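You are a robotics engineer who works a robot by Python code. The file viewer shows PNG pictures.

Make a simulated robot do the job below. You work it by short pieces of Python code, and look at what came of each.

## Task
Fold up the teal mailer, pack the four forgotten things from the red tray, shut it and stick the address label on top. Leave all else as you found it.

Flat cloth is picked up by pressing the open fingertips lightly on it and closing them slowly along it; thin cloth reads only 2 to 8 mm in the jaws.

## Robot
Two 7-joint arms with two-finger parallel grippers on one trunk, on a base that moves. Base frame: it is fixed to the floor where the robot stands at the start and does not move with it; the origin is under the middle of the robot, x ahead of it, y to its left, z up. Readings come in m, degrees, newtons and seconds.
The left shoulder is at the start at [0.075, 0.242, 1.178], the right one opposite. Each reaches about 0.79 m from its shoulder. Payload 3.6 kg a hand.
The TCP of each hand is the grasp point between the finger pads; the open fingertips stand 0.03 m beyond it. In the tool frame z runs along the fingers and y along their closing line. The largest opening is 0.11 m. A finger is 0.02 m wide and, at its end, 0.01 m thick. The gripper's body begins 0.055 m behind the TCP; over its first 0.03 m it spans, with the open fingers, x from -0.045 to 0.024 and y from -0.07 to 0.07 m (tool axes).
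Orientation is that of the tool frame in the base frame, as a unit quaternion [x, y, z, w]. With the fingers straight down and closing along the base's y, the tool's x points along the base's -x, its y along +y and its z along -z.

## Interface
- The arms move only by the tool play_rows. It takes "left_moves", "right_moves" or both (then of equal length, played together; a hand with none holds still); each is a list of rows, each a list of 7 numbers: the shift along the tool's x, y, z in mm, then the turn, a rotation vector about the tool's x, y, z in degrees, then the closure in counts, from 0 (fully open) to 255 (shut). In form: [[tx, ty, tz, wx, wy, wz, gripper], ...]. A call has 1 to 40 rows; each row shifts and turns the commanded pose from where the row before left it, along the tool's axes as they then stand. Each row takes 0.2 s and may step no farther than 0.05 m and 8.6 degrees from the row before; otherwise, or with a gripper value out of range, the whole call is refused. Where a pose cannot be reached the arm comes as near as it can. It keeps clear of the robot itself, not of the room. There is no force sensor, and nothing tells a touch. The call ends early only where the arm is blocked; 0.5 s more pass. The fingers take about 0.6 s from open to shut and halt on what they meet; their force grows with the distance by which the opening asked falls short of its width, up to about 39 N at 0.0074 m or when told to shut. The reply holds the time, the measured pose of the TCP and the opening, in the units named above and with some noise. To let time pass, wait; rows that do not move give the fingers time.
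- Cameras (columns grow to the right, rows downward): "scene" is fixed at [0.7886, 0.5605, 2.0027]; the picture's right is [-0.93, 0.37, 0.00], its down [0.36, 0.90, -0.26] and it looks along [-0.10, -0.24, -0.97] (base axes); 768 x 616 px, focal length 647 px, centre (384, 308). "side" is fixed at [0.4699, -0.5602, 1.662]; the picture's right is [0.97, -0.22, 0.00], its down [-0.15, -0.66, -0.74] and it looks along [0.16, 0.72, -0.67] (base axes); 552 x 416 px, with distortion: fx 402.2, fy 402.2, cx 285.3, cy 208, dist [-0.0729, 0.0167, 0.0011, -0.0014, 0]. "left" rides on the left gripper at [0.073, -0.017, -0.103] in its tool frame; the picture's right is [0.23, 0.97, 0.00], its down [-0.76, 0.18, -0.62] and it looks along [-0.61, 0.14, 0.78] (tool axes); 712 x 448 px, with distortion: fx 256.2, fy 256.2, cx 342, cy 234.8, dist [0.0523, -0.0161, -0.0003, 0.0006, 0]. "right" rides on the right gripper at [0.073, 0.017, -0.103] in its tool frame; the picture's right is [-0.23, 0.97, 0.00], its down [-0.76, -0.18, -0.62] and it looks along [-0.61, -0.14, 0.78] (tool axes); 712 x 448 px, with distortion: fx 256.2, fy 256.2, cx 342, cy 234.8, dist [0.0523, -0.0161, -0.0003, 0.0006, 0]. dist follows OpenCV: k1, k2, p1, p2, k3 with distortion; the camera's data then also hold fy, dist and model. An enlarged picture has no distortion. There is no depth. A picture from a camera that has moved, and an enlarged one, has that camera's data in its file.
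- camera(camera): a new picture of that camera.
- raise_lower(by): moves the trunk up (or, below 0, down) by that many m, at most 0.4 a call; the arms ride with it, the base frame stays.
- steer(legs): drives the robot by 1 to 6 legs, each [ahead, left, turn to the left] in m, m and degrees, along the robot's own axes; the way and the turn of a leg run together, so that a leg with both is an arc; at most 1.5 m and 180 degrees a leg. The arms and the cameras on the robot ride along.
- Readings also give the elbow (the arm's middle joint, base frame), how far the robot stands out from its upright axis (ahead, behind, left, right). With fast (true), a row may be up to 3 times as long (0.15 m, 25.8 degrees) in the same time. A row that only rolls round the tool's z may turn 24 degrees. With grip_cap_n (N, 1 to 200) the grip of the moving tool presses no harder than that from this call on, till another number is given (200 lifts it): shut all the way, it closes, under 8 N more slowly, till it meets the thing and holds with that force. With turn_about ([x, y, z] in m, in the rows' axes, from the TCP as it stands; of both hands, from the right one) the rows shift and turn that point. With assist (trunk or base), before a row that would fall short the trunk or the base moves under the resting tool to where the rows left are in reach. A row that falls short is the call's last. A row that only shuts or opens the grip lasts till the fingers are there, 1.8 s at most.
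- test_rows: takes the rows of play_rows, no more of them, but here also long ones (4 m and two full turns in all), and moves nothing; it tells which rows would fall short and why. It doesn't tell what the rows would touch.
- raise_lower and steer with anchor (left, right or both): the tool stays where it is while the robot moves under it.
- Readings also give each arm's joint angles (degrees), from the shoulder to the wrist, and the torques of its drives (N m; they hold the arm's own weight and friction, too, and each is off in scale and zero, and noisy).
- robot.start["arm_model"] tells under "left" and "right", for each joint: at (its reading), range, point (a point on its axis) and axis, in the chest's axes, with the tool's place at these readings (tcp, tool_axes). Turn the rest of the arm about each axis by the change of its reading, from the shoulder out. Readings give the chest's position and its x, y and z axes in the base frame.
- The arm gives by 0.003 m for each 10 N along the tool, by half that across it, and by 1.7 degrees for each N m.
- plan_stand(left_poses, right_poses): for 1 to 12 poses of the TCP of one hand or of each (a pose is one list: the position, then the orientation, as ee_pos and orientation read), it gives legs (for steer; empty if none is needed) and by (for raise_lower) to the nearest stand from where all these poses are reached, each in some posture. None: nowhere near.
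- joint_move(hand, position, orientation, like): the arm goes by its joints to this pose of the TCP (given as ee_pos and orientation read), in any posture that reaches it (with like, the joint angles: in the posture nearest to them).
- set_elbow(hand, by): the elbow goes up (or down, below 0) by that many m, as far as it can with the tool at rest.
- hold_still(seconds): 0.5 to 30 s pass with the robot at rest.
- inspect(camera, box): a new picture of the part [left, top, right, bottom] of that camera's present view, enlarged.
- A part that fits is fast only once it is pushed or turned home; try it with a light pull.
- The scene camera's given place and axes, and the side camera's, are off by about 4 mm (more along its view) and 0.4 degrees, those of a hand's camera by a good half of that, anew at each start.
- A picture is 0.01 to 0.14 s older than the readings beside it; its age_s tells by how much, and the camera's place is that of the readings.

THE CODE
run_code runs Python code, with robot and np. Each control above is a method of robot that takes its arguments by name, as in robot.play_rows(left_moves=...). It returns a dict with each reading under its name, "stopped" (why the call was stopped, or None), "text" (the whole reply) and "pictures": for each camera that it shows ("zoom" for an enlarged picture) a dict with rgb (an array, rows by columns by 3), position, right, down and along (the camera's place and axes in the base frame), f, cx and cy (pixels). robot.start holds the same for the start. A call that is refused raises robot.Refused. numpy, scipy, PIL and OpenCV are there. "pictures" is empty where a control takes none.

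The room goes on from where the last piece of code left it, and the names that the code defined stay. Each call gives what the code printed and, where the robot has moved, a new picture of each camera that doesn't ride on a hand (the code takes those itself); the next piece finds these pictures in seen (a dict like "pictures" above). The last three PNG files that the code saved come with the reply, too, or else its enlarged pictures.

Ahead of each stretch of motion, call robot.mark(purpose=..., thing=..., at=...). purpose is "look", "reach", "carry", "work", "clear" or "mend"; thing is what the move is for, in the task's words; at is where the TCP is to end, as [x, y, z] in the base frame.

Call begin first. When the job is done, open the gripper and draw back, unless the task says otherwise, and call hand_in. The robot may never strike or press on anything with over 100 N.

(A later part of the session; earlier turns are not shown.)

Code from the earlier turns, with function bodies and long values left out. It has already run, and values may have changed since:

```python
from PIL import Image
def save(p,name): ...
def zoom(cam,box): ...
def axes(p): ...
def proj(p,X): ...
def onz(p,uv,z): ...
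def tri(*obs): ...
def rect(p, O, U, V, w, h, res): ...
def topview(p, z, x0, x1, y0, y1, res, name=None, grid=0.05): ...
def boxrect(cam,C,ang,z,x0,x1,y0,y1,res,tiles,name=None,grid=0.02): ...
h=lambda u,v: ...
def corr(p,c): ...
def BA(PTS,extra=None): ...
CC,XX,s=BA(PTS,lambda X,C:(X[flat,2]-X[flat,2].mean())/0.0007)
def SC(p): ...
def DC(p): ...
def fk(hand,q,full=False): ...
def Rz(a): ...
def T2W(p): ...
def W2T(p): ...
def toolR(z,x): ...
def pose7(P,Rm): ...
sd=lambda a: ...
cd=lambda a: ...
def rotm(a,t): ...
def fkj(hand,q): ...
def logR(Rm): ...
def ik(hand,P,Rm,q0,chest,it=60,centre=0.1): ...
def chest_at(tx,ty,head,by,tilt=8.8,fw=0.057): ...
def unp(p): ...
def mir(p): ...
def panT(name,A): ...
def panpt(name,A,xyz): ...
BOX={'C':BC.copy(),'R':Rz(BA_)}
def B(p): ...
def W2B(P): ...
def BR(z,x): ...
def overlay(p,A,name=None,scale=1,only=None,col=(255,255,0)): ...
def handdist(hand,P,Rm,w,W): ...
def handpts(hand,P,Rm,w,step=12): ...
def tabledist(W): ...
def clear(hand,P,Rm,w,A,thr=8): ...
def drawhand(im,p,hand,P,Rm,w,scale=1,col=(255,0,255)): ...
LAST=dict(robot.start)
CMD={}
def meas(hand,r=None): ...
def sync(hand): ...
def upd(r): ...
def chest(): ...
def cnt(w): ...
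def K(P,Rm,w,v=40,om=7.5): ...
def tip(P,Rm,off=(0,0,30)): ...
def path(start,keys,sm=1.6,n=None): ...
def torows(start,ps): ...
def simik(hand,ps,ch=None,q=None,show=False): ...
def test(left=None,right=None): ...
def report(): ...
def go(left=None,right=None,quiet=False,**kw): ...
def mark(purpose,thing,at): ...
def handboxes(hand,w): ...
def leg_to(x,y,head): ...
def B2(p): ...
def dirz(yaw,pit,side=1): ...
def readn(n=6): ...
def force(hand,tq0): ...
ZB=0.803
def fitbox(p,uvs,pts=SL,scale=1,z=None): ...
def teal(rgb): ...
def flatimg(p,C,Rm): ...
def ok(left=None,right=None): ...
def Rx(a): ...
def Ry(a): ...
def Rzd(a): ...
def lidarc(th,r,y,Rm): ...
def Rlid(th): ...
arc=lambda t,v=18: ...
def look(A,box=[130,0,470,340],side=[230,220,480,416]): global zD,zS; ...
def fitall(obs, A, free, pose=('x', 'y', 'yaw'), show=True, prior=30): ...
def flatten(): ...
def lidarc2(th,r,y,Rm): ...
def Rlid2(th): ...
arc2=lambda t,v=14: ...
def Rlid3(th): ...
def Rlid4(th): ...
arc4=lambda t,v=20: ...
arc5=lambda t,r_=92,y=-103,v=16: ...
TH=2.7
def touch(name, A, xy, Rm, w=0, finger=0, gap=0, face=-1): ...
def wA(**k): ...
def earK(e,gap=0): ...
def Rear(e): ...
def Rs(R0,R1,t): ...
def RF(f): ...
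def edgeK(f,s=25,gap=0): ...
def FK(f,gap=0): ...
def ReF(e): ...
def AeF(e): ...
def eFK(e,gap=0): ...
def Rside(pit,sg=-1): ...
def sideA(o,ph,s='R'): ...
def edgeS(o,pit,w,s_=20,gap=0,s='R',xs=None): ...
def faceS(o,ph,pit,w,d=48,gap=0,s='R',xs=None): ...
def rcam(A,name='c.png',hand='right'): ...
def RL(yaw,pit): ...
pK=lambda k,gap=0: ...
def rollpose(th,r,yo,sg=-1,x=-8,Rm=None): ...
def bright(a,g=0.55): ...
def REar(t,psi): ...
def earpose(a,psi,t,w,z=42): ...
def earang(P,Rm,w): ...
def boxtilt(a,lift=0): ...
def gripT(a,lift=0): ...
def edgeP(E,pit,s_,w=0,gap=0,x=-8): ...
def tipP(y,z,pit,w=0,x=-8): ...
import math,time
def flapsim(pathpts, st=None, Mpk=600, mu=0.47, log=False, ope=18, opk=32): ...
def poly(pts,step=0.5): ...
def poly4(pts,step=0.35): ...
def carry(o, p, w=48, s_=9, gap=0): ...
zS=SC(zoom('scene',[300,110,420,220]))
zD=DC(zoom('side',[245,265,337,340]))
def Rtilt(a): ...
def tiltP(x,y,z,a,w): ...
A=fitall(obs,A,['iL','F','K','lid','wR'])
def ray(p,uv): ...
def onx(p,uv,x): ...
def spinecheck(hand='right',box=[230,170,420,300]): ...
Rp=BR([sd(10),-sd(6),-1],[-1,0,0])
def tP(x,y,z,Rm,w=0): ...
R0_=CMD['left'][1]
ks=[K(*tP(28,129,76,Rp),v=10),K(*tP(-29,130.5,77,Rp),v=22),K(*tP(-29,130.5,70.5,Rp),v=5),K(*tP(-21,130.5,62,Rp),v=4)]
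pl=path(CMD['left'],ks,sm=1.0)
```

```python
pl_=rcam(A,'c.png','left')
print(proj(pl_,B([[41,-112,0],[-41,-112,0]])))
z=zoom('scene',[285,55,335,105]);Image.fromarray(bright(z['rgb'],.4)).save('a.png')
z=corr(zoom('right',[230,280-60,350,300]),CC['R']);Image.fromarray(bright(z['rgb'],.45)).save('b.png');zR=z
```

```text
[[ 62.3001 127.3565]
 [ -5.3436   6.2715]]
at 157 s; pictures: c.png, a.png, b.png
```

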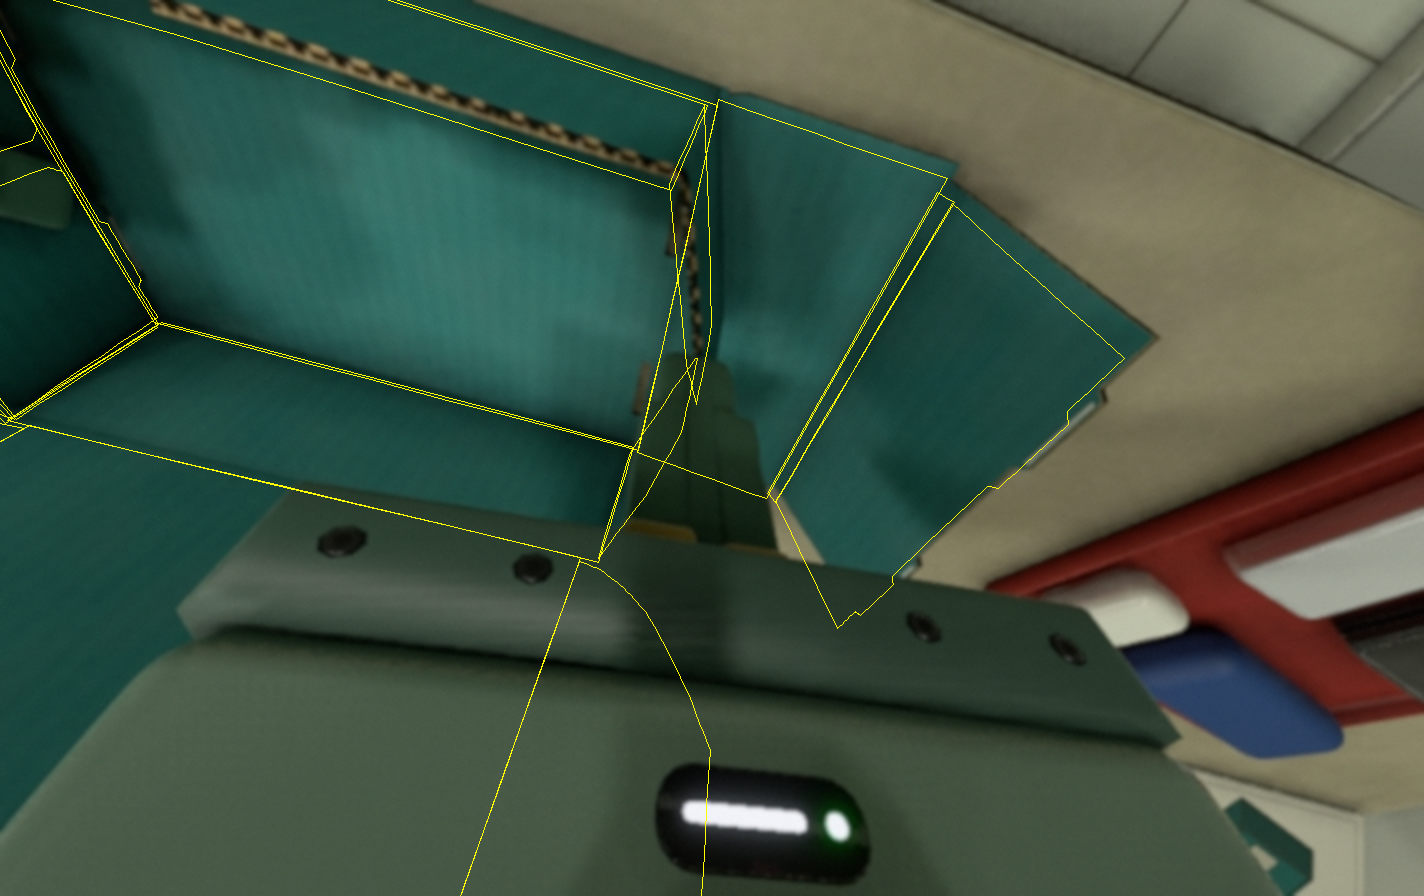

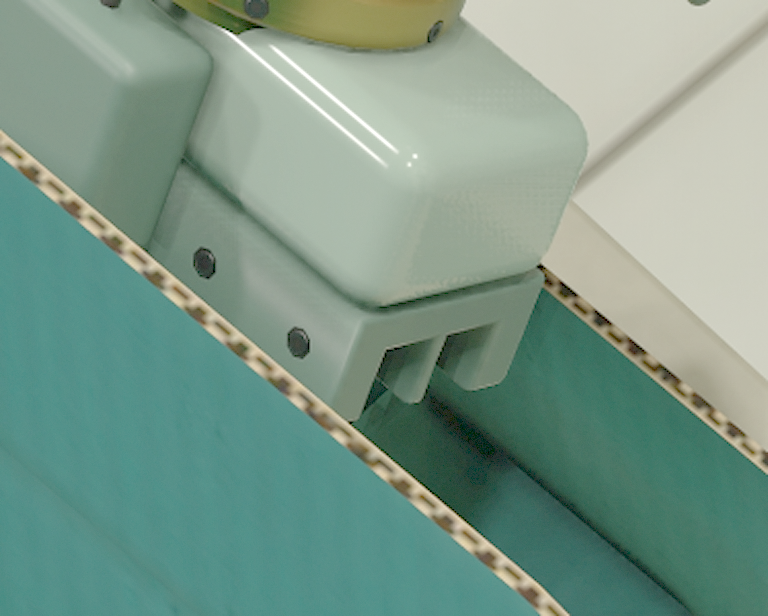

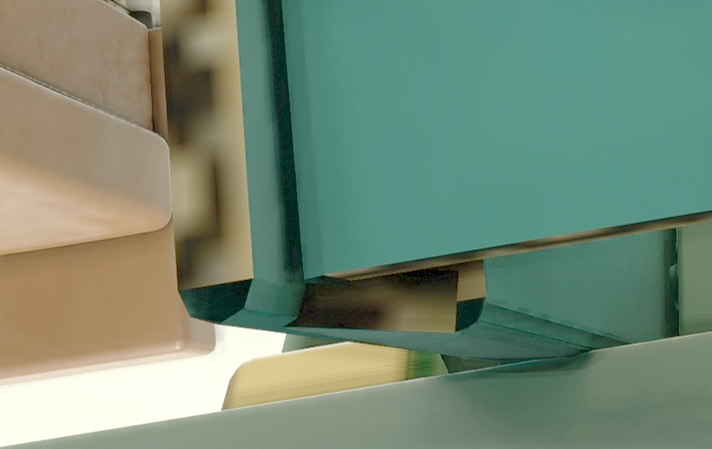

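```python
z=zoom('left',[0,70,130,180]);Image.fromarray(bright(z['rgb'],.35)).resize((1424,int(1424*z['rgb'].shape[0]/z['rgb'].shape[1])),Image.LANCZOS).save('a.png')
for nm,uv,x in (('spine in top',(455,332),-74),('spine out top',(288,326),-74),('outer top',(178,290),-76.5),('outer top in',(252,280),-76.5),('inner top out',(486,297),-73.5)):print(nm,onx(zR,uv,x))
```

```text
spine in top [ -74.  -111.5   71.5]
spine out top [ -74.  -117.8   70.4]
outer top [ -76.5 -120.7   68.8]
outer top in [ -76.5 -117.9   68.9]
inner top out [ -73.5 -110.4   70.4]
at 157 s; pictures: a.png
```

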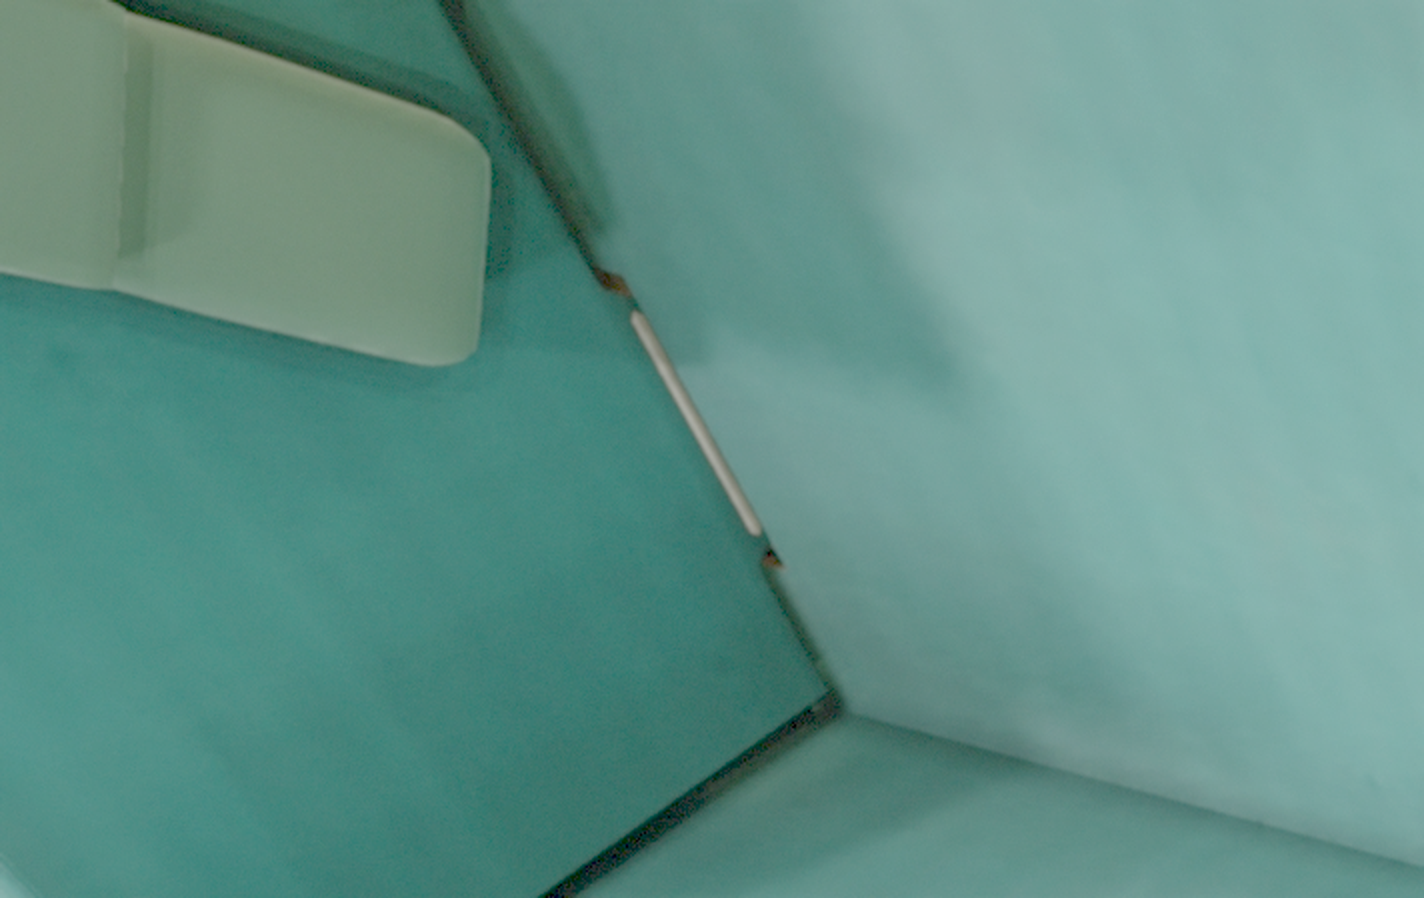

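```python
P0,R0_,_=CMD['right']
mark('work','teal mailer: press the right wall home and check it holds',P0)
r=go(right=[(P0+np.array([0,0,dz])/1000,R0_,0.) for dz in (-1.5,-2.5,-2.5)])
zR=corr(zoom('right',[230,280-60,350,300]),CC['R']);Image.fromarray(bright(zR['rgb'],.45)).save('b.png')
r=go(right=[CMD['right']]*2,grip_cap_n=200)
z=zoom('left',[0,70,130,180]);Image.fromarray(bright(z['rgb'],.35)).save('a.png')
Pm,_=meas('right')
Pu=Pm+np.array([0,0,.004])
pr_=path(CMD['right'],[K(Pm+np.array([0,0,.001]),R0_,0,v=5),K(Pu,R0_,16,v=2),K(Pu+BOX['R']@np.array([0,.003,0.002]),R0_,24,v=3)],sm=1.0)
go(right=pr_+[pr_[-1]])
z=zoom('left',[0,40,160,200]);Image.fromarray(bright(z['rgb'],.35)).save('c.png')
```

```text
t 157.6 rows 3
left B [-25.2 133.3  93.6] err mm [ 0.9 -0.3  2.2] deg [ 0.1  0.1 -0. ] w 0.0 q [70, 53, -74, 120, 95, -100, 103]
right B [  -7.7 -114.5   41.7] err mm [-0.4  1.  10.1] deg [-0.5  0.6 -0.3] w 9.6 q [70, 22, -92, 106, 52, -97, 114]
t 158.1 rows 2
left B [-25.1 133.2  93.6] err mm [ 1.  -0.4  2.2] deg [ 0.1  0.1 -0. ] w 0.0 q [70, 53, -74, 120, 95, -100, 103]
right B [  -7.8 -114.2   41.1] err mm [-0.5  1.3  9.5] deg [-0.5  0.6 -0.3] w 9.0 q [70, 22, -92, 107, 52, -97, 114]
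t 159.7 rows 7
left B [-24.  133.2  93.3] err mm [ 2.1 -0.3  1.9] deg [ 0.   0.2 -0. ] w 0.0 q [70, 53, -74, 120, 95, -100, 103]
right B [  -6.4 -111.7   48.1] err mm [ 1.4 -0.6  1. ] deg [-0.4  0.2 -0.2] w 24.2 q [70, 21, -92, 108, 53, -99, 115]
at 160 s; pictures: scene, side, b.png, a.png, c.png
```

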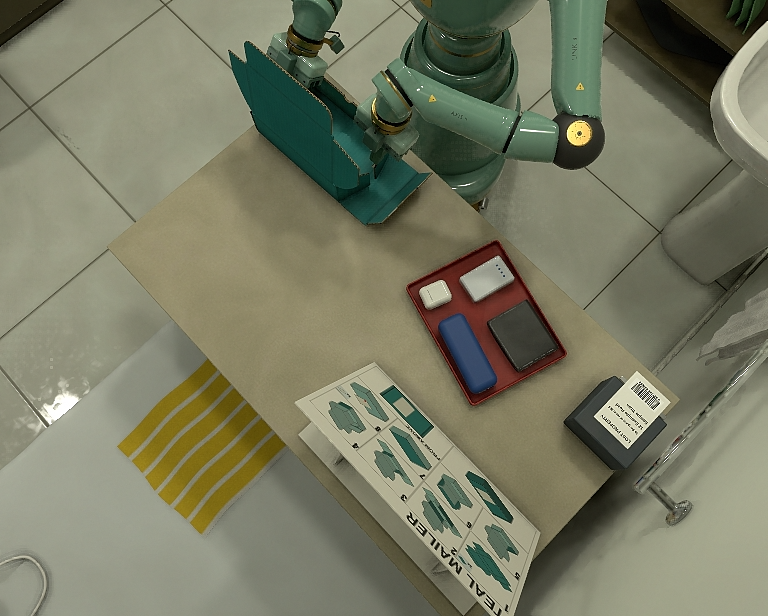

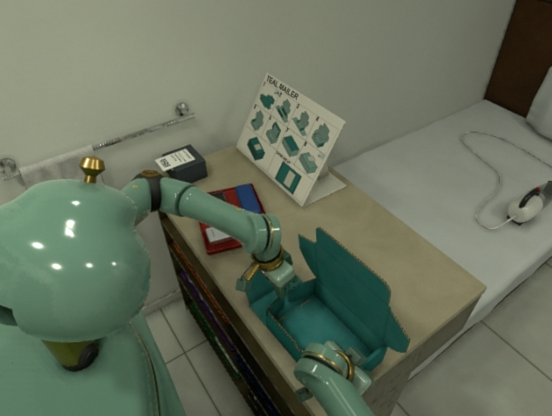

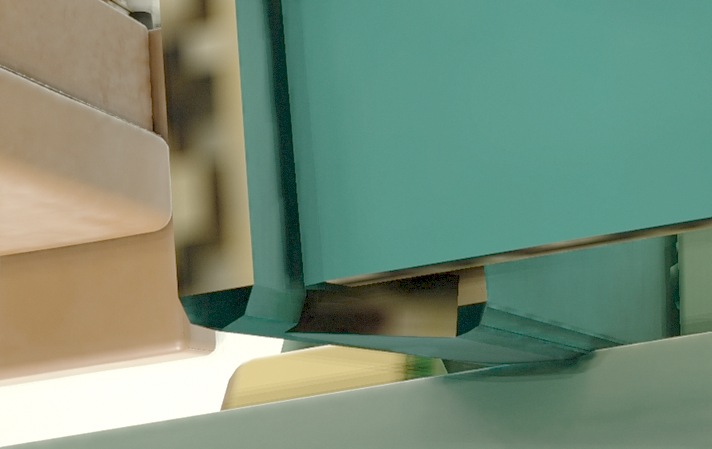

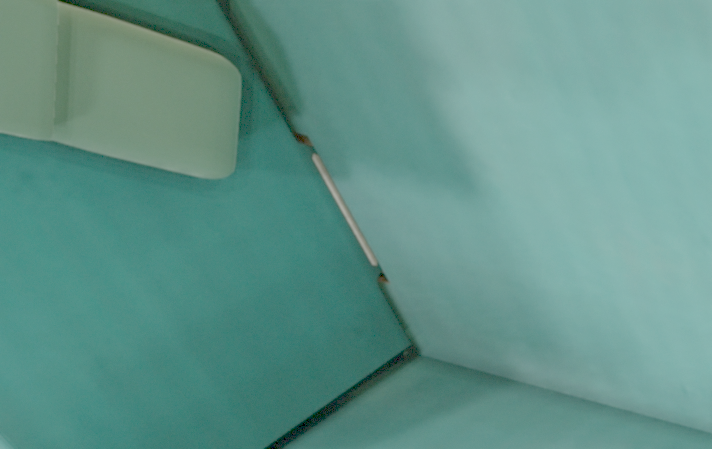

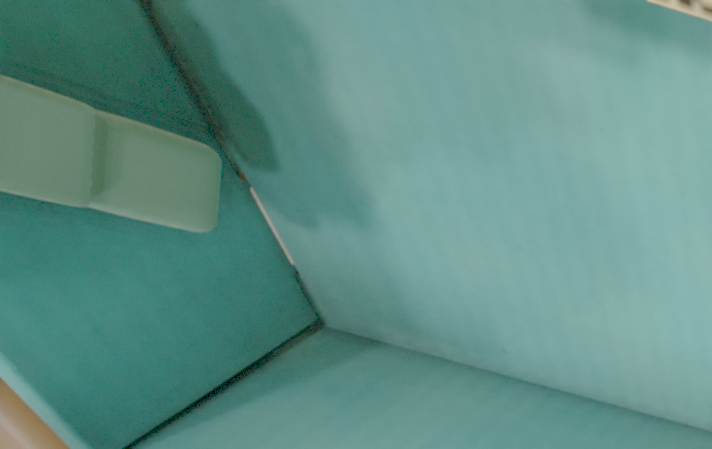

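```python
z=corr(zoom('left',[0,40,160,200]),CC['L'])
for uv in [(320,320),(327,327),(247,182),(296,267),(150,15)]: print(uv,W2B(onz(z,uv,ZB)).round(1))
p=dict(z);p['rgb']=bright(z['rgb'],.35);overlay(p,wA(sR=80,iR=100),'a.png',2,only=['base','iR'])
zR=corr(zoom('right',[200,200,420,300]),CC['R']);Image.fromarray(bright(zR['rgb'],.45)).save('b.png')
z=zoom('side',[320,320,400,380]);Image.fromarray(bright(z['rgb'],.5)).save('c.png')
```

```text
(320, 320) [  67.8 -111.6    0. ]
(327, 327) [  70.2 -110.5    0. ]
(247, 182) [  22.  -109.6    0. ]
(296, 267) [  48.2 -109.3    0. ]
(150, 15) [ -18.6 -110.2    0. ]
at 160 s; pictures: a.png, b.png, c.png
```

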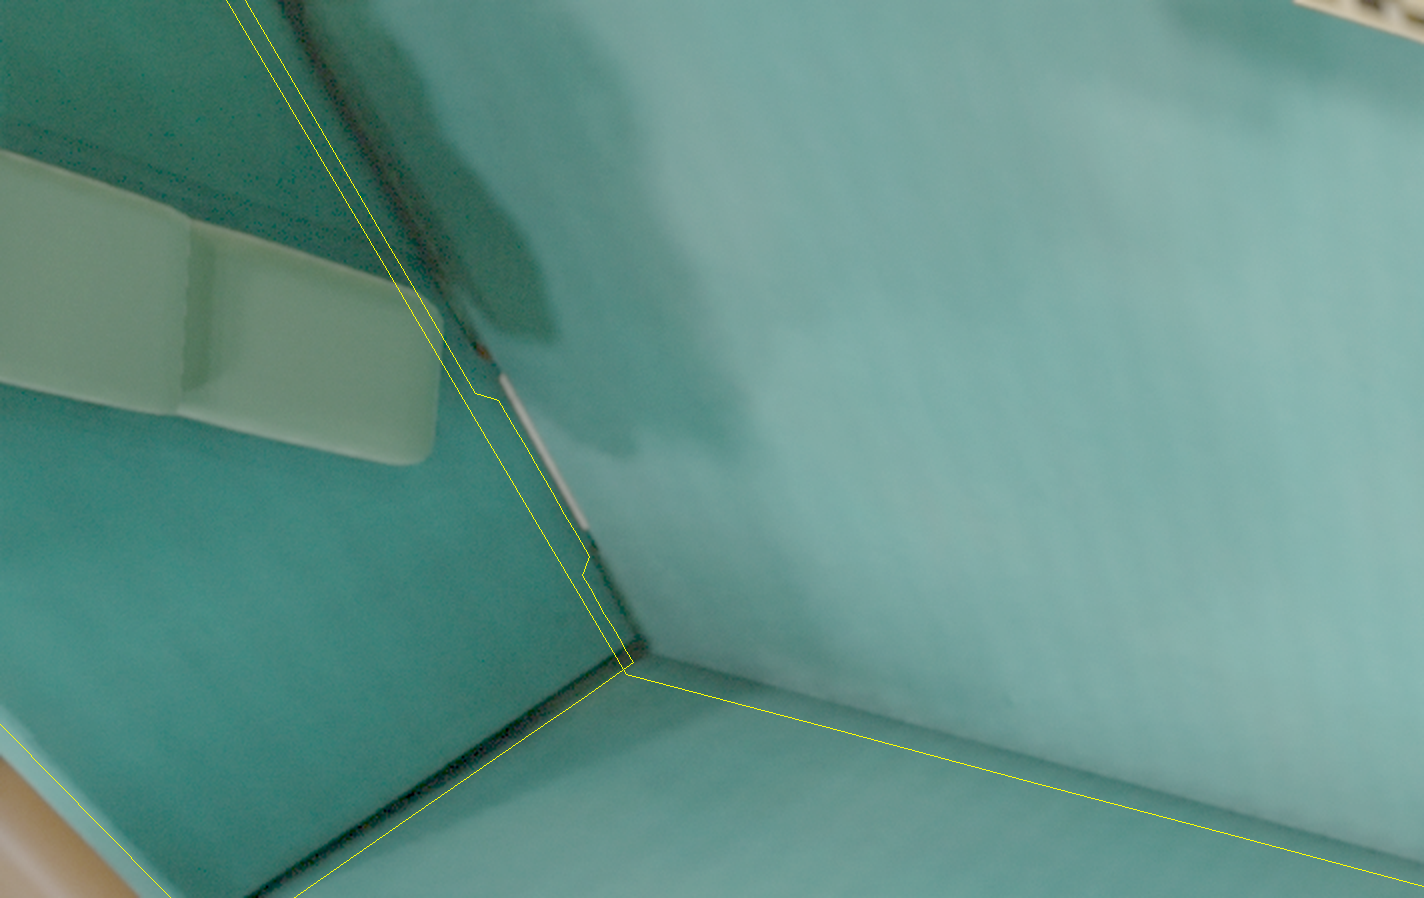

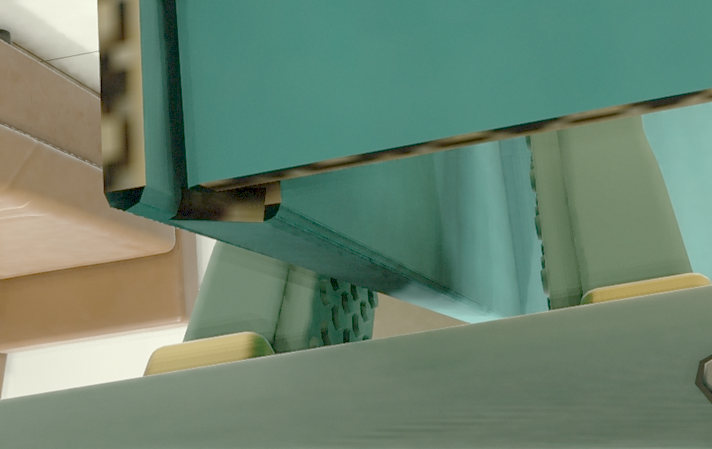

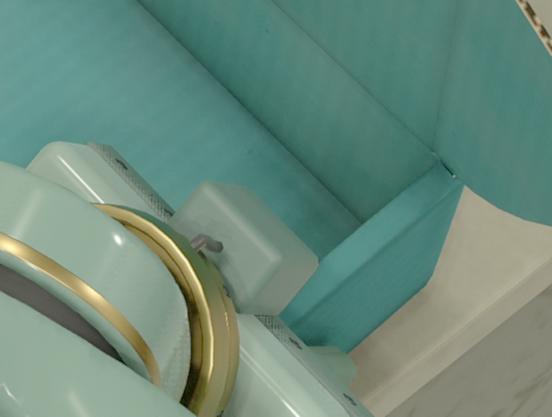

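```python
A.update(sR=80,iR=100,oR=90,oL=2)
pS=SC(robot.camera(camera='scene')['pictures']['scene'])
for nm,uv,z in (('sink rim',(711,100),0.85),('sink rim2',(722,150),0.85),('sink rim3',(730,50),0.85),('pedestal',(663,240),0),('pedestal2',(700,283),0),('shelf',(597,15),0.3),('shelf2',(700,100),0.3),('towel',(700,352),1.0),('base',(480,200),0.1)):
    print(nm,W2T(onz(pS,uv,z)).round(3))
print(LAST['stands out'],LAST['robot x, y, heading'],W2T([*LAST['robot x, y, heading'][:2],0]))
Image.fromarray(pS['rgb']).resize((1536,1232),Image.LANCZOS).save('a.png')
```

```text
sink rim [-0.489  0.628  0.85 ]
sink rim2 [-0.417  0.713  0.85 ]
sink rim3 [-0.608  0.582  0.85 ]
pedestal [-0.688  0.789  0.   ]
pedestal2 [-0.66   0.967  0.   ]
shelf [-0.937  0.161  0.3  ]
shelf2 [-0.932  0.569  0.3  ]
towel [0.002 0.908 1.   ]
base [-0.318  0.294  0.1  ]
[0.52, 0.282, 0.542, 0.382] [0.2298, -0.347, 18.6] [-0.3752  0.0794  0.    ]
at 160 s; pictures: a.png
```

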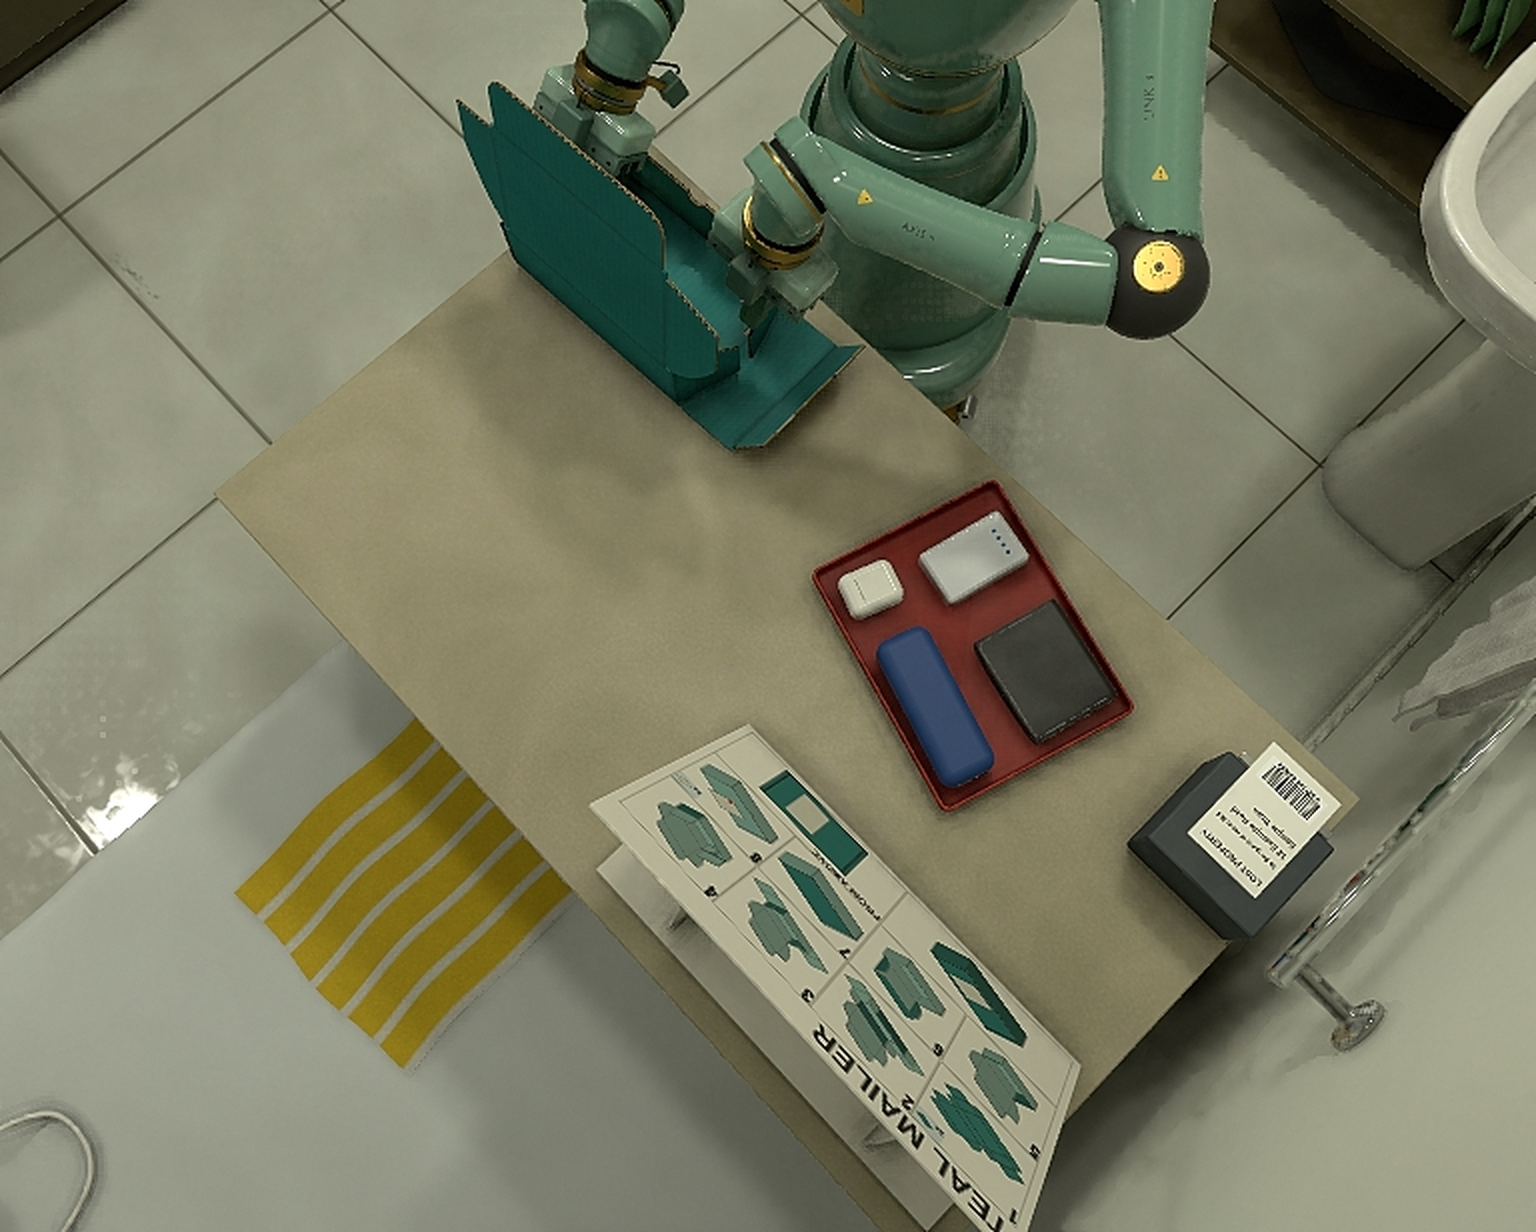

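```python
def init(s0=42): return ([math.radians(2),math.radians(s0+10),math.radians(10)],[0,math.radians(s0),0],{})
def trial(pts,offs=((0,0),(3,3),(-3,-3),(3,-3),(-3,3)),s0=42,mu=.47,show=False):
    for off in offs:
        pp=[(p[0]+off[0],p[1]+off[1])+tuple(p[2:]) for p in pts]
        st,o=flapsim(poly4(pp,0.4),init(s0),1,mu=mu,opk=32,ope=19)
        print(off,o[-1,2:5].round(),'maxMo',o[:,5].max().round(),'Fy',o[:,6].min().round(),'Fz',o[:,7].max().round(),o[:,7].min().round())
        if show and off==(0,0):print(o[::20].round())
pts=[(220,30,45,0),(206,40,45,0),(188,62,45,0),(168,82,46,0),(160,90,47,24),(154,92,46,48),carry(42,44,48,12,2),carry(50,51,48,12),carry(62,62,48,11),carry(75,75,48,10)]
print(np.round(pts));trial(pts,show=True);trial(pts,offs=((0,0),),s0=30);trial(pts,offs=((0,0),),s0=50,mu=.4)
```

```text
[[220.  30.  45.   0.]
 [206.  40.  45.   0.]
 [188.  62.  45.   0.]
 [168.  82.  46.   0.]
 [160.  90.  47.  24.]
 [154.  92.  46.  48.]
 [125.  78.  44.  48.]
 [113.  80.  51.  48.]
 [ 98.  79.  62.  48.]
 [ 81.  74.  75.  48.]]
(0, 0) [23. 91. 39.] maxMo 130.0 Fy -38.0 Fz 1.0 -22.0
[[220.  30.   2.  52.  10.   0.   0.   0.  45.   0.]
 [213.  35.   2.  52.  10.   0.   0.   0.  45.   0.]
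 [207.  40.   3.  53.  11.  49.  -1.  -0.  45.   0.]
 [201.  46.   6.  56.  13.  60.  -1.   0.  45.   0.]
 [196.  52.   9.  58.  16.  71.  -1.   0.  45.   0.]
 [191.  58.  12.  60.  18.  80.  -1.   0.  45.   0.]
 [186.  64.  14.  62.  20.  88.  -1.   0.  45.   0.]
 [180.  70.  16.  64.  21.  96.  -1.  -0.  45.   0.]
 [175.  75.  18.  65.  23. 103.  -1.  -0.  46.   0.]
 [169.  81.  19.  67.  24. 109.  -1.  -0.  46.   0.]
 [166.  84.  20.  67.  24. 113.  -2.  -0.  46.   7.]
 [163.  87.  21.  67.  24. 116.  -1.  -0.  47.  15.]
 [160.  90.  22.  67.  24. 120.  -1.  -0.  47.  23.]
 [158.  91.  23.  68.  24. 123.  -1.  -0.  47.  31.]
 [156.  91.  24.  68.  25. 126.  -2.  -0.  46.  39.]
 [154.  92.  25.  68.  25. 129.  -2.  -0.  46.  47.]
 [148.  89.  26.  71.  28.  59.  -1.  -2.  46.  48.]
 [141.  85.  27.  75.  31.  95.  -2.  -2.  45.  48.]
 [133.  82.  26.  99.  26.  61. -33. -19.  45.  48.]
 [126.  78.  20. 101.  40.  37.  -3.  -3.  44.  48.]
 [118.  79.  20.  95.  39. 109.   1.  -0.  48.  48.]
 [110.  80.  22.  92.  39. 118.   1.  -0.  53.  48.]
 [102.  80.  25.  90.  39. 129.   2.   1.  59.  48.]
 [ 94.  78.  23.  91.  39.  60.  -2.  -2.  65.  48.]
 [ 86.  76.  23.  91.  39.  80.  -2.  -2.  71.  48.]]
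(3, 3) [19. 95. 31.] maxMo 120.0 Fy -23.0 Fz 0.0 -13.0
(-3, -3) [76. 78. 32.] maxMo 731.0 Fy -32.0 Fz 24.0 -20.0
(3, -3) [72. 83. 30.] maxMo 309.0 Fy -36.0 Fz 1.0 -22.0
(-3, 3) [16. 94. 36.] maxMo 131.0 Fy -24.0 Fz 0.0 -15.0
(0, 0) [75. 71. 38.] maxMo 309.0 Fy -29.0 Fz 1.0 -25.0
(0, 0) [12. 97. 34.] maxMo 110.0 Fy -16.0 Fz 0.0 -9.0
at 160 s; pictures: none, as the robot has not moved
```

```python
def low(y,z,p,w): return (y-(w+10)*sd(p),z+(w+10)*cd(p),p,w)
def onface(o,ab,d,s=60):
    h=np.array([118+71.5*cd(o)+6.5*cd(o+s),71.5*sd(o)+6.5*sd(o+s)]);return h+d*np.array([cd(ab),sd(ab)])+TH*np.array([sd(ab),-cd(ab)])
def trial2(pts,st0,offs=((0,0),(3,3),(-3,-3),(3,-3),(-3,3)),mu=.47,show=False):
    for off in offs:
        pp=[pts[0]]+[(p[0]+off[0],p[1]+off[1])+tuple(p[2:]) for p in pts[1:]]
        st,o=flapsim(poly4(pp,0.4),st0,1,mu=mu,opk=32,ope=19)
        print(off,o[-1,2:5].round(),'omin',o[:,2].min().round(),'maxMo',o[:,5].max().round(),'Fy',o[:,6].min().round(),'Fz',o[:,7].max().round(),o[:,7].min().round())
        if show and off==(0,0):print(o[::20].round())
O=58
def st0(s0): return ([math.radians(O),math.radians(s0-8),math.radians(85-O-s0+8)],[0,math.radians(s0),0],{})
a0=onface(O,85,32,34);a1=onface(O,115,36,50);a2=onface(O,148,40,65);u=onface(O,152,52,65)
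pts=[low(a0[0]+1,a0[1],85,14),low(*a1,68,44),low(*a2,50,44),low(*a2,52,6),(u[0],u[1],66,6),(u[0],u[1],72,60),(u[0],u[1],50,60),carry(60,60,50,12),carry(75,75,48,10)]
print(np.round(pts));trial2(pts,st0(42),show=True);trial2(pts,st0(30),offs=((0,0),));trial2(pts,st0(50),offs=((0,0),),mu=.4)
```

```text
[[138. 101.  85.  14.]
 [ 91. 121.  68.  44.]
 [ 78. 124.  50.  44.]
 [107.  99.  52.   6.]
 [108.  93.  66.   6.]
 [108.  93.  72.  60.]
 [108.  93.  50.  60.]
 [ 98.  80.  60.  50.]
 [ 81.  74.  75.  48.]]
(0, 0) [75. 76. 32.] omin 46.0 maxMo 309.0 Fy -15.0 Fz 2.0 -17.0
[[138. 101.  55.  36.  -5. 105.  -1.   0.  85.  14.]
 [130. 104.  46.  50.   5. 151.  -1.   0.  82.  19.]
 [123. 107.  47.  51.   7. 152.  -1.   0.  80.  24.]
 [116. 110.  47.  52.   8. 153.  -1.   0.  77.  28.]
 [108. 113.  47.  54.  10. 156.  -1.   0.  74.  33.]
 [101. 117.  48.  55.  12. 158.  -2.   0.  72.  38.]
 [ 94. 120.  48.  57.  13. 163.  -2.  -0.  69.  42.]
 [ 87. 122.  48.  62.  18. 162.  -2.  -1.  63.  44.]
 [ 82. 123.  50.  67.  22. 173.  -2.  -1.  55.  44.]
 [ 81. 122.  51.  71.  25. 182.  -2.  -1.  50.  41.]
 [ 87. 117.  51.  71.  25. 180.  -2.  -1.  51.  33.]
 [ 93. 112.  51.  71.  25. 178.  -2.  -1.  51.  25.]
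 [ 99. 106.  51.  71.  25. 189.  -2.  -1.  51.  17.]
 [105. 101.  51.  71.  25. 216.  -3.  -2.  52.   9.]
 [107.  97.  50.  71.  26. 172.  -2.  -1.  57.   6.]
 [108.  93.  48.  73.  28. 161.  -2.  -2.  65.   6.]
 [108.  93.  48.  73.  28. 163.  -2.  -1.  67.  13.]
 [108.  93.  48.  73.  28. 160.  -2.  -1.  68.  21.]
 [108.  93.  48.  73.  28. 160.  -2.  -1.  69.  29.]
 [108.  93.  48.  73.  28. 160.  -2.  -1.  69.  37.]
 [108.  93.  48.  73.  28. 160.  -2.  -1.  70.  45.]
 [108.  93.  48.  73.  28. 160.  -2.  -1.  71.  53.]
 [108.  93.  48.  73.  28. 160.  -2.  -2.  71.  60.]
 [108.  93.  48.  74.  28. 159.  -2.  -2.  63.  60.]
 [108.  93.  50.  73.  27. 249.  -4.  -1.  55.  60.]
 [106.  90.  52.  74.  29. 258.  -4.  -1.  52.  58.]
 [101.  84.  57.  76.  31. 288.  -4.  -1.  57.  53.]
 [ 95.  79.  62.  77.  32. 308.  -3.  -0.  63.  50.]
 [ 87.  76.  69.  77.  32. 306.  -3.   2.  69.  49.]]
(3, 3) [73. 75. 31.] omin 45.0 maxMo 309.0 Fy -25.0 Fz 2.0 -31.0
(-3, -3) [76. 78. 33.] omin 46.0 maxMo 309.0 Fy -5.0 Fz 2.0 -3.0
(3, -3) [72. 79. 34.] omin 46.0 maxMo 309.0 Fy -5.0 Fz 1.0 -3.0
(-3, 3) [78. 73. 29.] omin 46.0 maxMo 437.0 Fy -24.0 Fz 27.0 -27.0
(0, 0) [75. 71. 38.] omin 51.0 maxMo 309.0 Fy -4.0 Fz 1.0 -3.0
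(0, 0) [69. 83. 28.] omin 43.0 maxMo 491.0 Fy -25.0 Fz 27.0 -26.0
at 160 s; pictures: none, as the robot has not moved
```

```python
look(A);pl_=corr(robot.camera(camera='left')['pictures']['left'],CC['L'])
A.update(sL=50,iL=10)
obs=[(zS,2,'iL',(-71,265.5,-TH/2),(1247,625)),(zS,2,'iL',(71,265.5,-TH/2),(1063,809)),(zS,2,'oL',(76.5,189.5,-TH),(1005,817)),(zS,2,'oL',(-76.5,189.5,0),(1198,620)),
     (pl_,2,'iL',(-71,265.5,0),(1154,336)),(pl_,2,'oL',(-76.5,189.5,0),(958,162)),(pl_,2,'F',(-147.5,115,-TH/2),(682,175)),(zD,2,'base',(41,112,0),(334,338)),(zD,2,'oL',(-76.5,189.5,0),(104,352)),(zD,2,'oR',(76.5,-189.5,-TH/2),(680,513)),(zD,2,'iL',(-71,265.5,0),(73,238))]
A=fitall(obs,A,['oL','iL'])
print(panpt('iL',A,[[0,196,-TH/2],[0,265.5,-TH/2]]).round(1),A['oL']+A['sL']+A['iL']); report(); look(A)
```

```text
pose {'x': -1.6, 'y': 0.1, 'yaw': -0.1} {'K': 90.0, 'wR': 10.8, 'lid': 8.0, 'eKL': 74.5, 'eKR': 90.0, 'F': 90.0, 'eFL': 72.9, 'eFR': 90.0, 'oR': 90.0, 'sR': 80.0, 'iR': 100.0, 'oL': 0.6, 'sL': 50.0, 'iL': 8.7} T [0.1138 0.1301 0.803 ] yaw 25.5 
res [[1.0, -2.0], [3.0, -2.0], [2.0, -3.0], [-4.0, 4.0], [-0.0, -1.0], [-6.0, 8.0], [1.0, -0.0], [-2.0, -3.0], [0.0, -1.0], [-3.0, 1.0], [-5.0, 3.0]]
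[[  0.  194.1   4.7]
 [  0.  229.6  64.4]] 59.277938291089896
left B [-22.9 132.4  93.3] err mm [ 2.1 -0.3  1.9] deg [ 0.   0.2 -0. ] w 0.0 q [70, 53, -74, 120, 95, -100, 103]
right B [  -4.6 -112.5   48.1] err mm [ 1.4 -0.6  1. ] deg [-0.4  0.2 -0.2] w 24.2 q [70, 21, -92, 108, 53, -99, 115]
at 160 s; pictures: a.png, b.png
```

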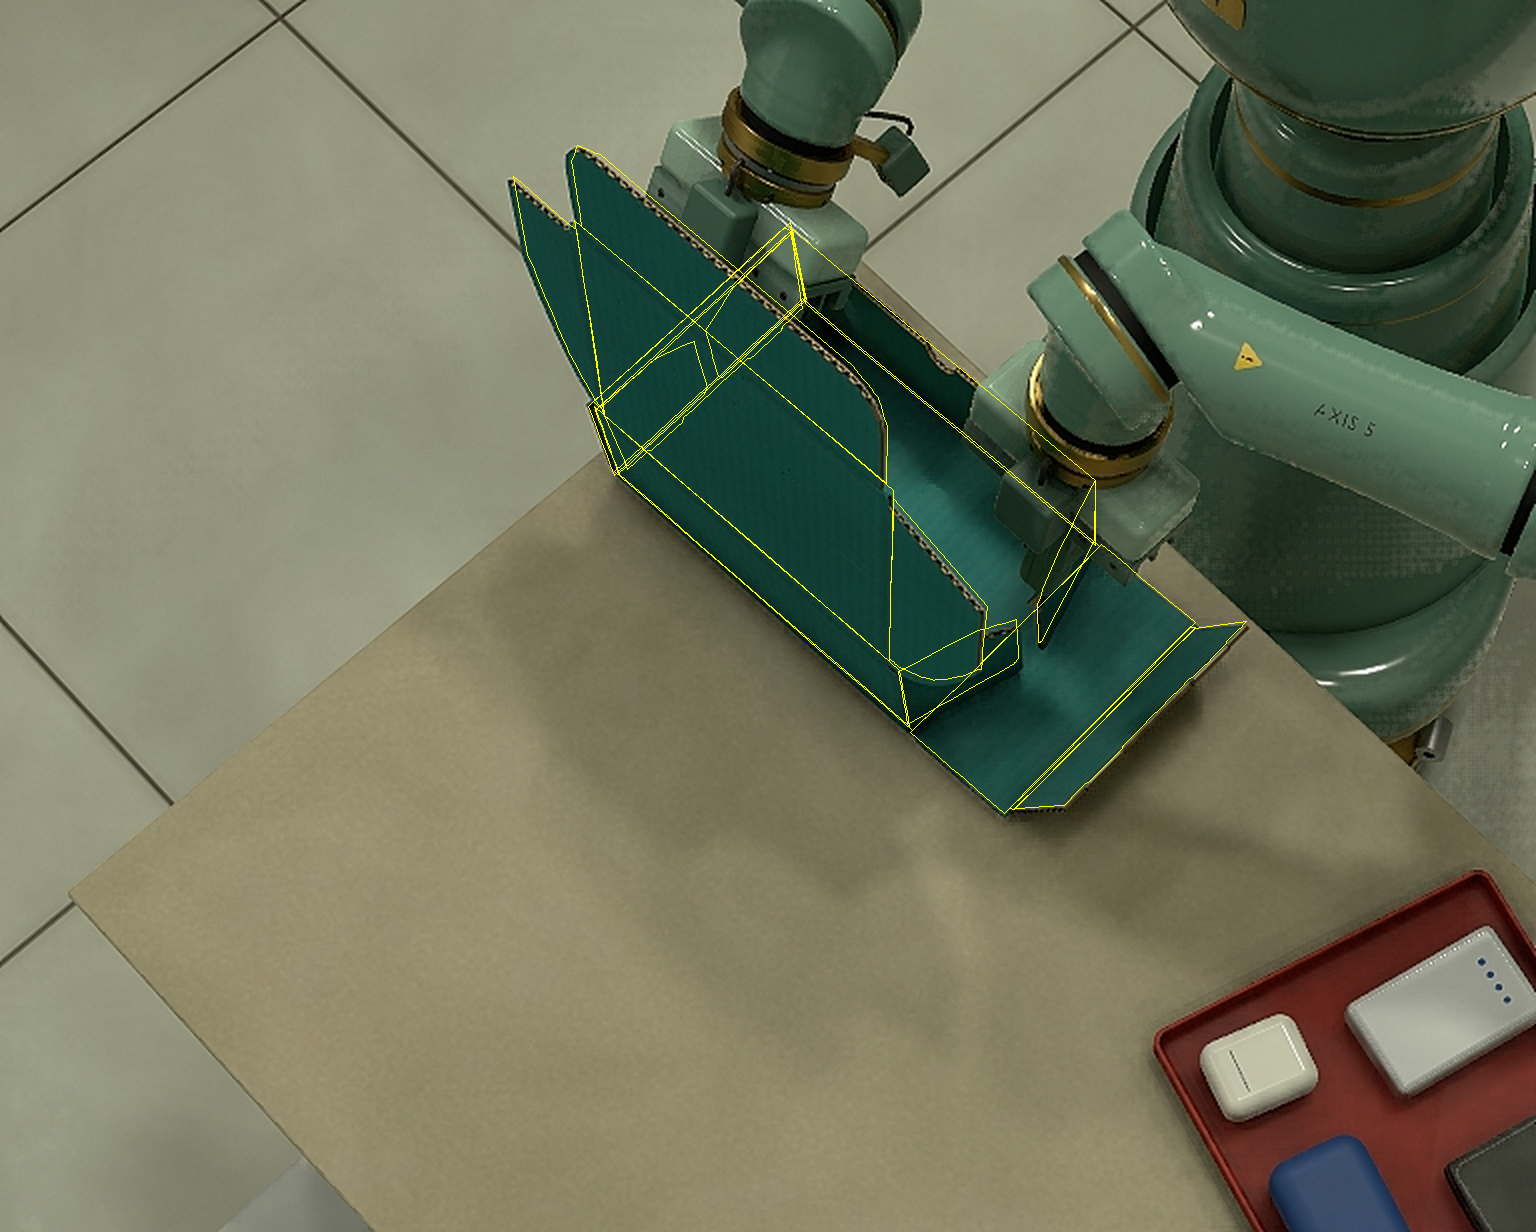

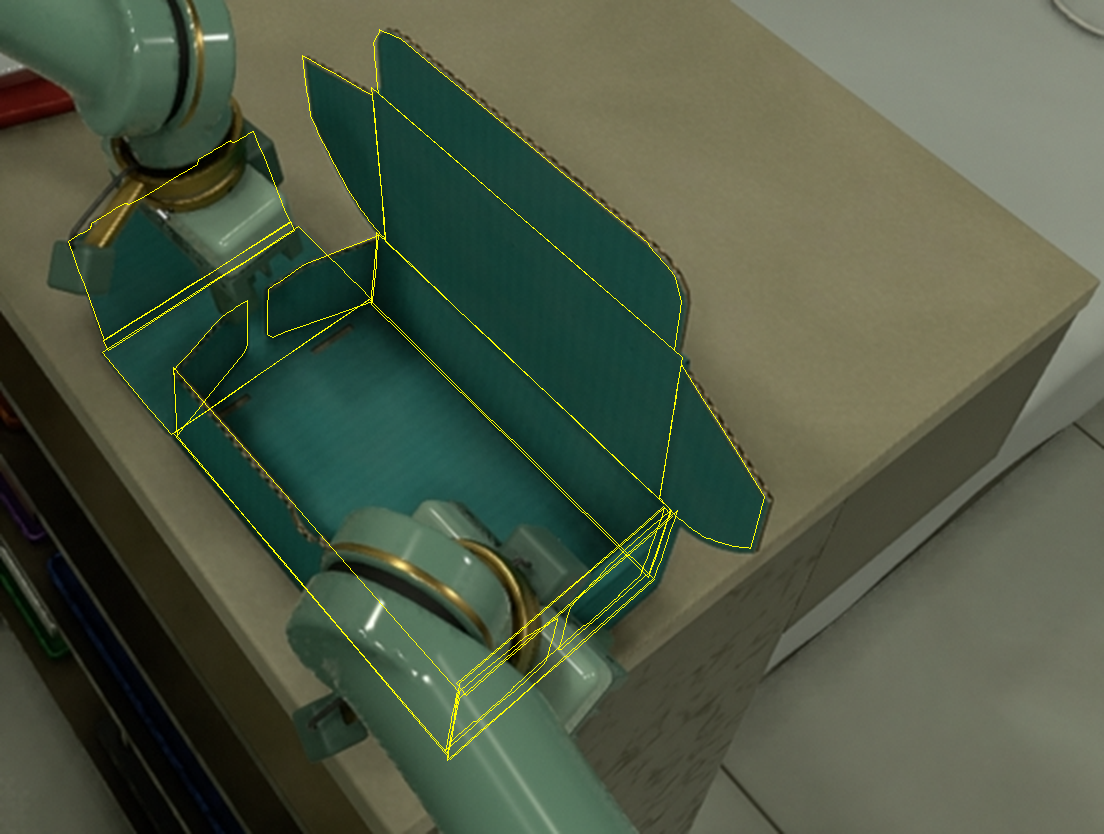

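```python
def Rrt(t): return BR([0,sd(t),-cd(t)],[0,-cd(t),-sd(t)])
sync('right');Rr0=CMD['right'][1]
kr=[K(*tP(4,-113.5,55,Rtilt(30),26),v=18),K(*tP(-8,-113.5,92,Rtilt(18),26),v=25),K(*tP(-50,-150,102,Rrt(10),30),v=25,om=8)]
pr_=path(CMD['right'],kr,sm=1.2)
def wallP(d,w,ab=60,h=(194.1,4.7),x=-28): Rm=Rside(ab,1);return tip(B([x,h[0]+d*cd(ab),h[1]+d*sd(ab)]),Rm),Rm,w
Rl0=CMD['left'][1];Rl1=Rside(60,1)
kl=[K(*tP(-25,132,82,Rl0),v=12),K(*tP(-28,205,92,Rs(Rl0,Rl1,.75),26),v=25),K(*wallP(86,30),v=18),K(*wallP(40,30),v=15)]
pl=[CMD['left']]*3+path(CMD['left'],kl,sm=1.2)
for p in pr_: print('R',W2B(p[0]+p[1]@np.array([0,0,.03])).round(),clear('right',*p,A,8))
for p in pl[3:]: print('L',W2B(p[0]+p[1]@np.array([0,0,.03])).round(),clear('left',*p,A,8))
if ok(left=pl,right=pr_):
    mark('reach','teal mailer: left flap and left ears',pl[-1][0])
    go(left=pl,right=pr_)
    tg=T2W([-0.368,0.298,0]);leg=leg_to(tg[0],tg[1],18.6);print(leg)
    dR=tg-np.array([*LAST['robot x, y, heading'][:2],0])
    mark('reach','teal mailer: left ears (side step)',meas('right')[0]+dR)
    r=upd(robot.steer(legs=[leg],anchor='left'));print(r['stopped'],r['time'],W2T([*LAST['robot x, y, heading'][:2],0]),LAST['robot x, y, heading'])
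    report();sync('left');sync('right');look(A);pl_=rcam(A,'c.png','left')
```

```text
R [  12. -113.   31.] ['oR/r- 8', 'sR/r- 7']
R [   6. -113.   47.] []
R [   0. -113.   67.] []
R [  -7. -114.   87.] []
R [ -11. -116.   93.] []
R [ -14. -119.   94.] []
R [ -18. -122.   95.] []
R [ -21. -124.   95.] []
R [ -25. -128.   96.] []
R [ -29. -131.   97.] []
R [ -33. -134.   98.] []
R [ -37. -137.   99.] []
R [ -41. -141.  100.] []
R [ -45. -145.  101.] []
R [ -48. -148.  102.] []
R [ -50. -150.  102.] []
L [-21. 130.  66.] ['eFL/f- 0']
L [-24. 132.  77.] []
L [-25. 144.  83.] []
L [-26. 164.  86.] []
L [-27. 185.  89.] []
L [-28. 205.  90.] []
L [-28. 221.  86.] []
L [-28. 233.  79.] []
L [-28. 231.  69.] []
L [-28. 224.  56.] []
L [-28. 217.  44.] []
L [-28. 214.  39.] []
left 15 rows: every row is in reach | own (array([ 54.,  72., -64., 107., 118., -71.,  50.]), array([ 0. ,  0. , 21.3, 11.5]))
right 16 rows: every row is in reach | own (array([  82.,   31.,  -80.,  106.,  113., -104.,    9.]), array([ 0. ,  0. , 34.8, 12.4]))
t 163.5 rows 16
left B [-27.4 231.2  65.7] err mm [0.6 2.1 0.4] deg [0.1 0.3 0.4] w 29.6 q [54, 72, -63, 107, 118, -71, 51]
right B [ -50.9 -153.1  131.3] err mm [-0.9  2.1 -0.2] deg [0.  0.2 0.3] w 29.0 q [78, 30, -74, 106, 114, -110, 11]
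[-0.007131987803346594, 0.21856773007384245, 0.0]
None 168.6 [-0.3642  0.2973  0.    ] [0.1571, -0.1413, 18.6]
left B [-26.9 231.3  65.4] err mm [1.1 2.2 0.1] deg [0.1 0.3 0.4] w 29.6 q [62, 42, -72, 112, 94, -76, 91]
right B [-29.5  63.8 131.5] err mm [ 20.5 219.   -0. ] deg [0.  0.2 0.1] w 29.0 q [78, 30, -74, 106, 114, -110, 11]
at 169 s; pictures: scene, side, a.png, b.png, c.png
```

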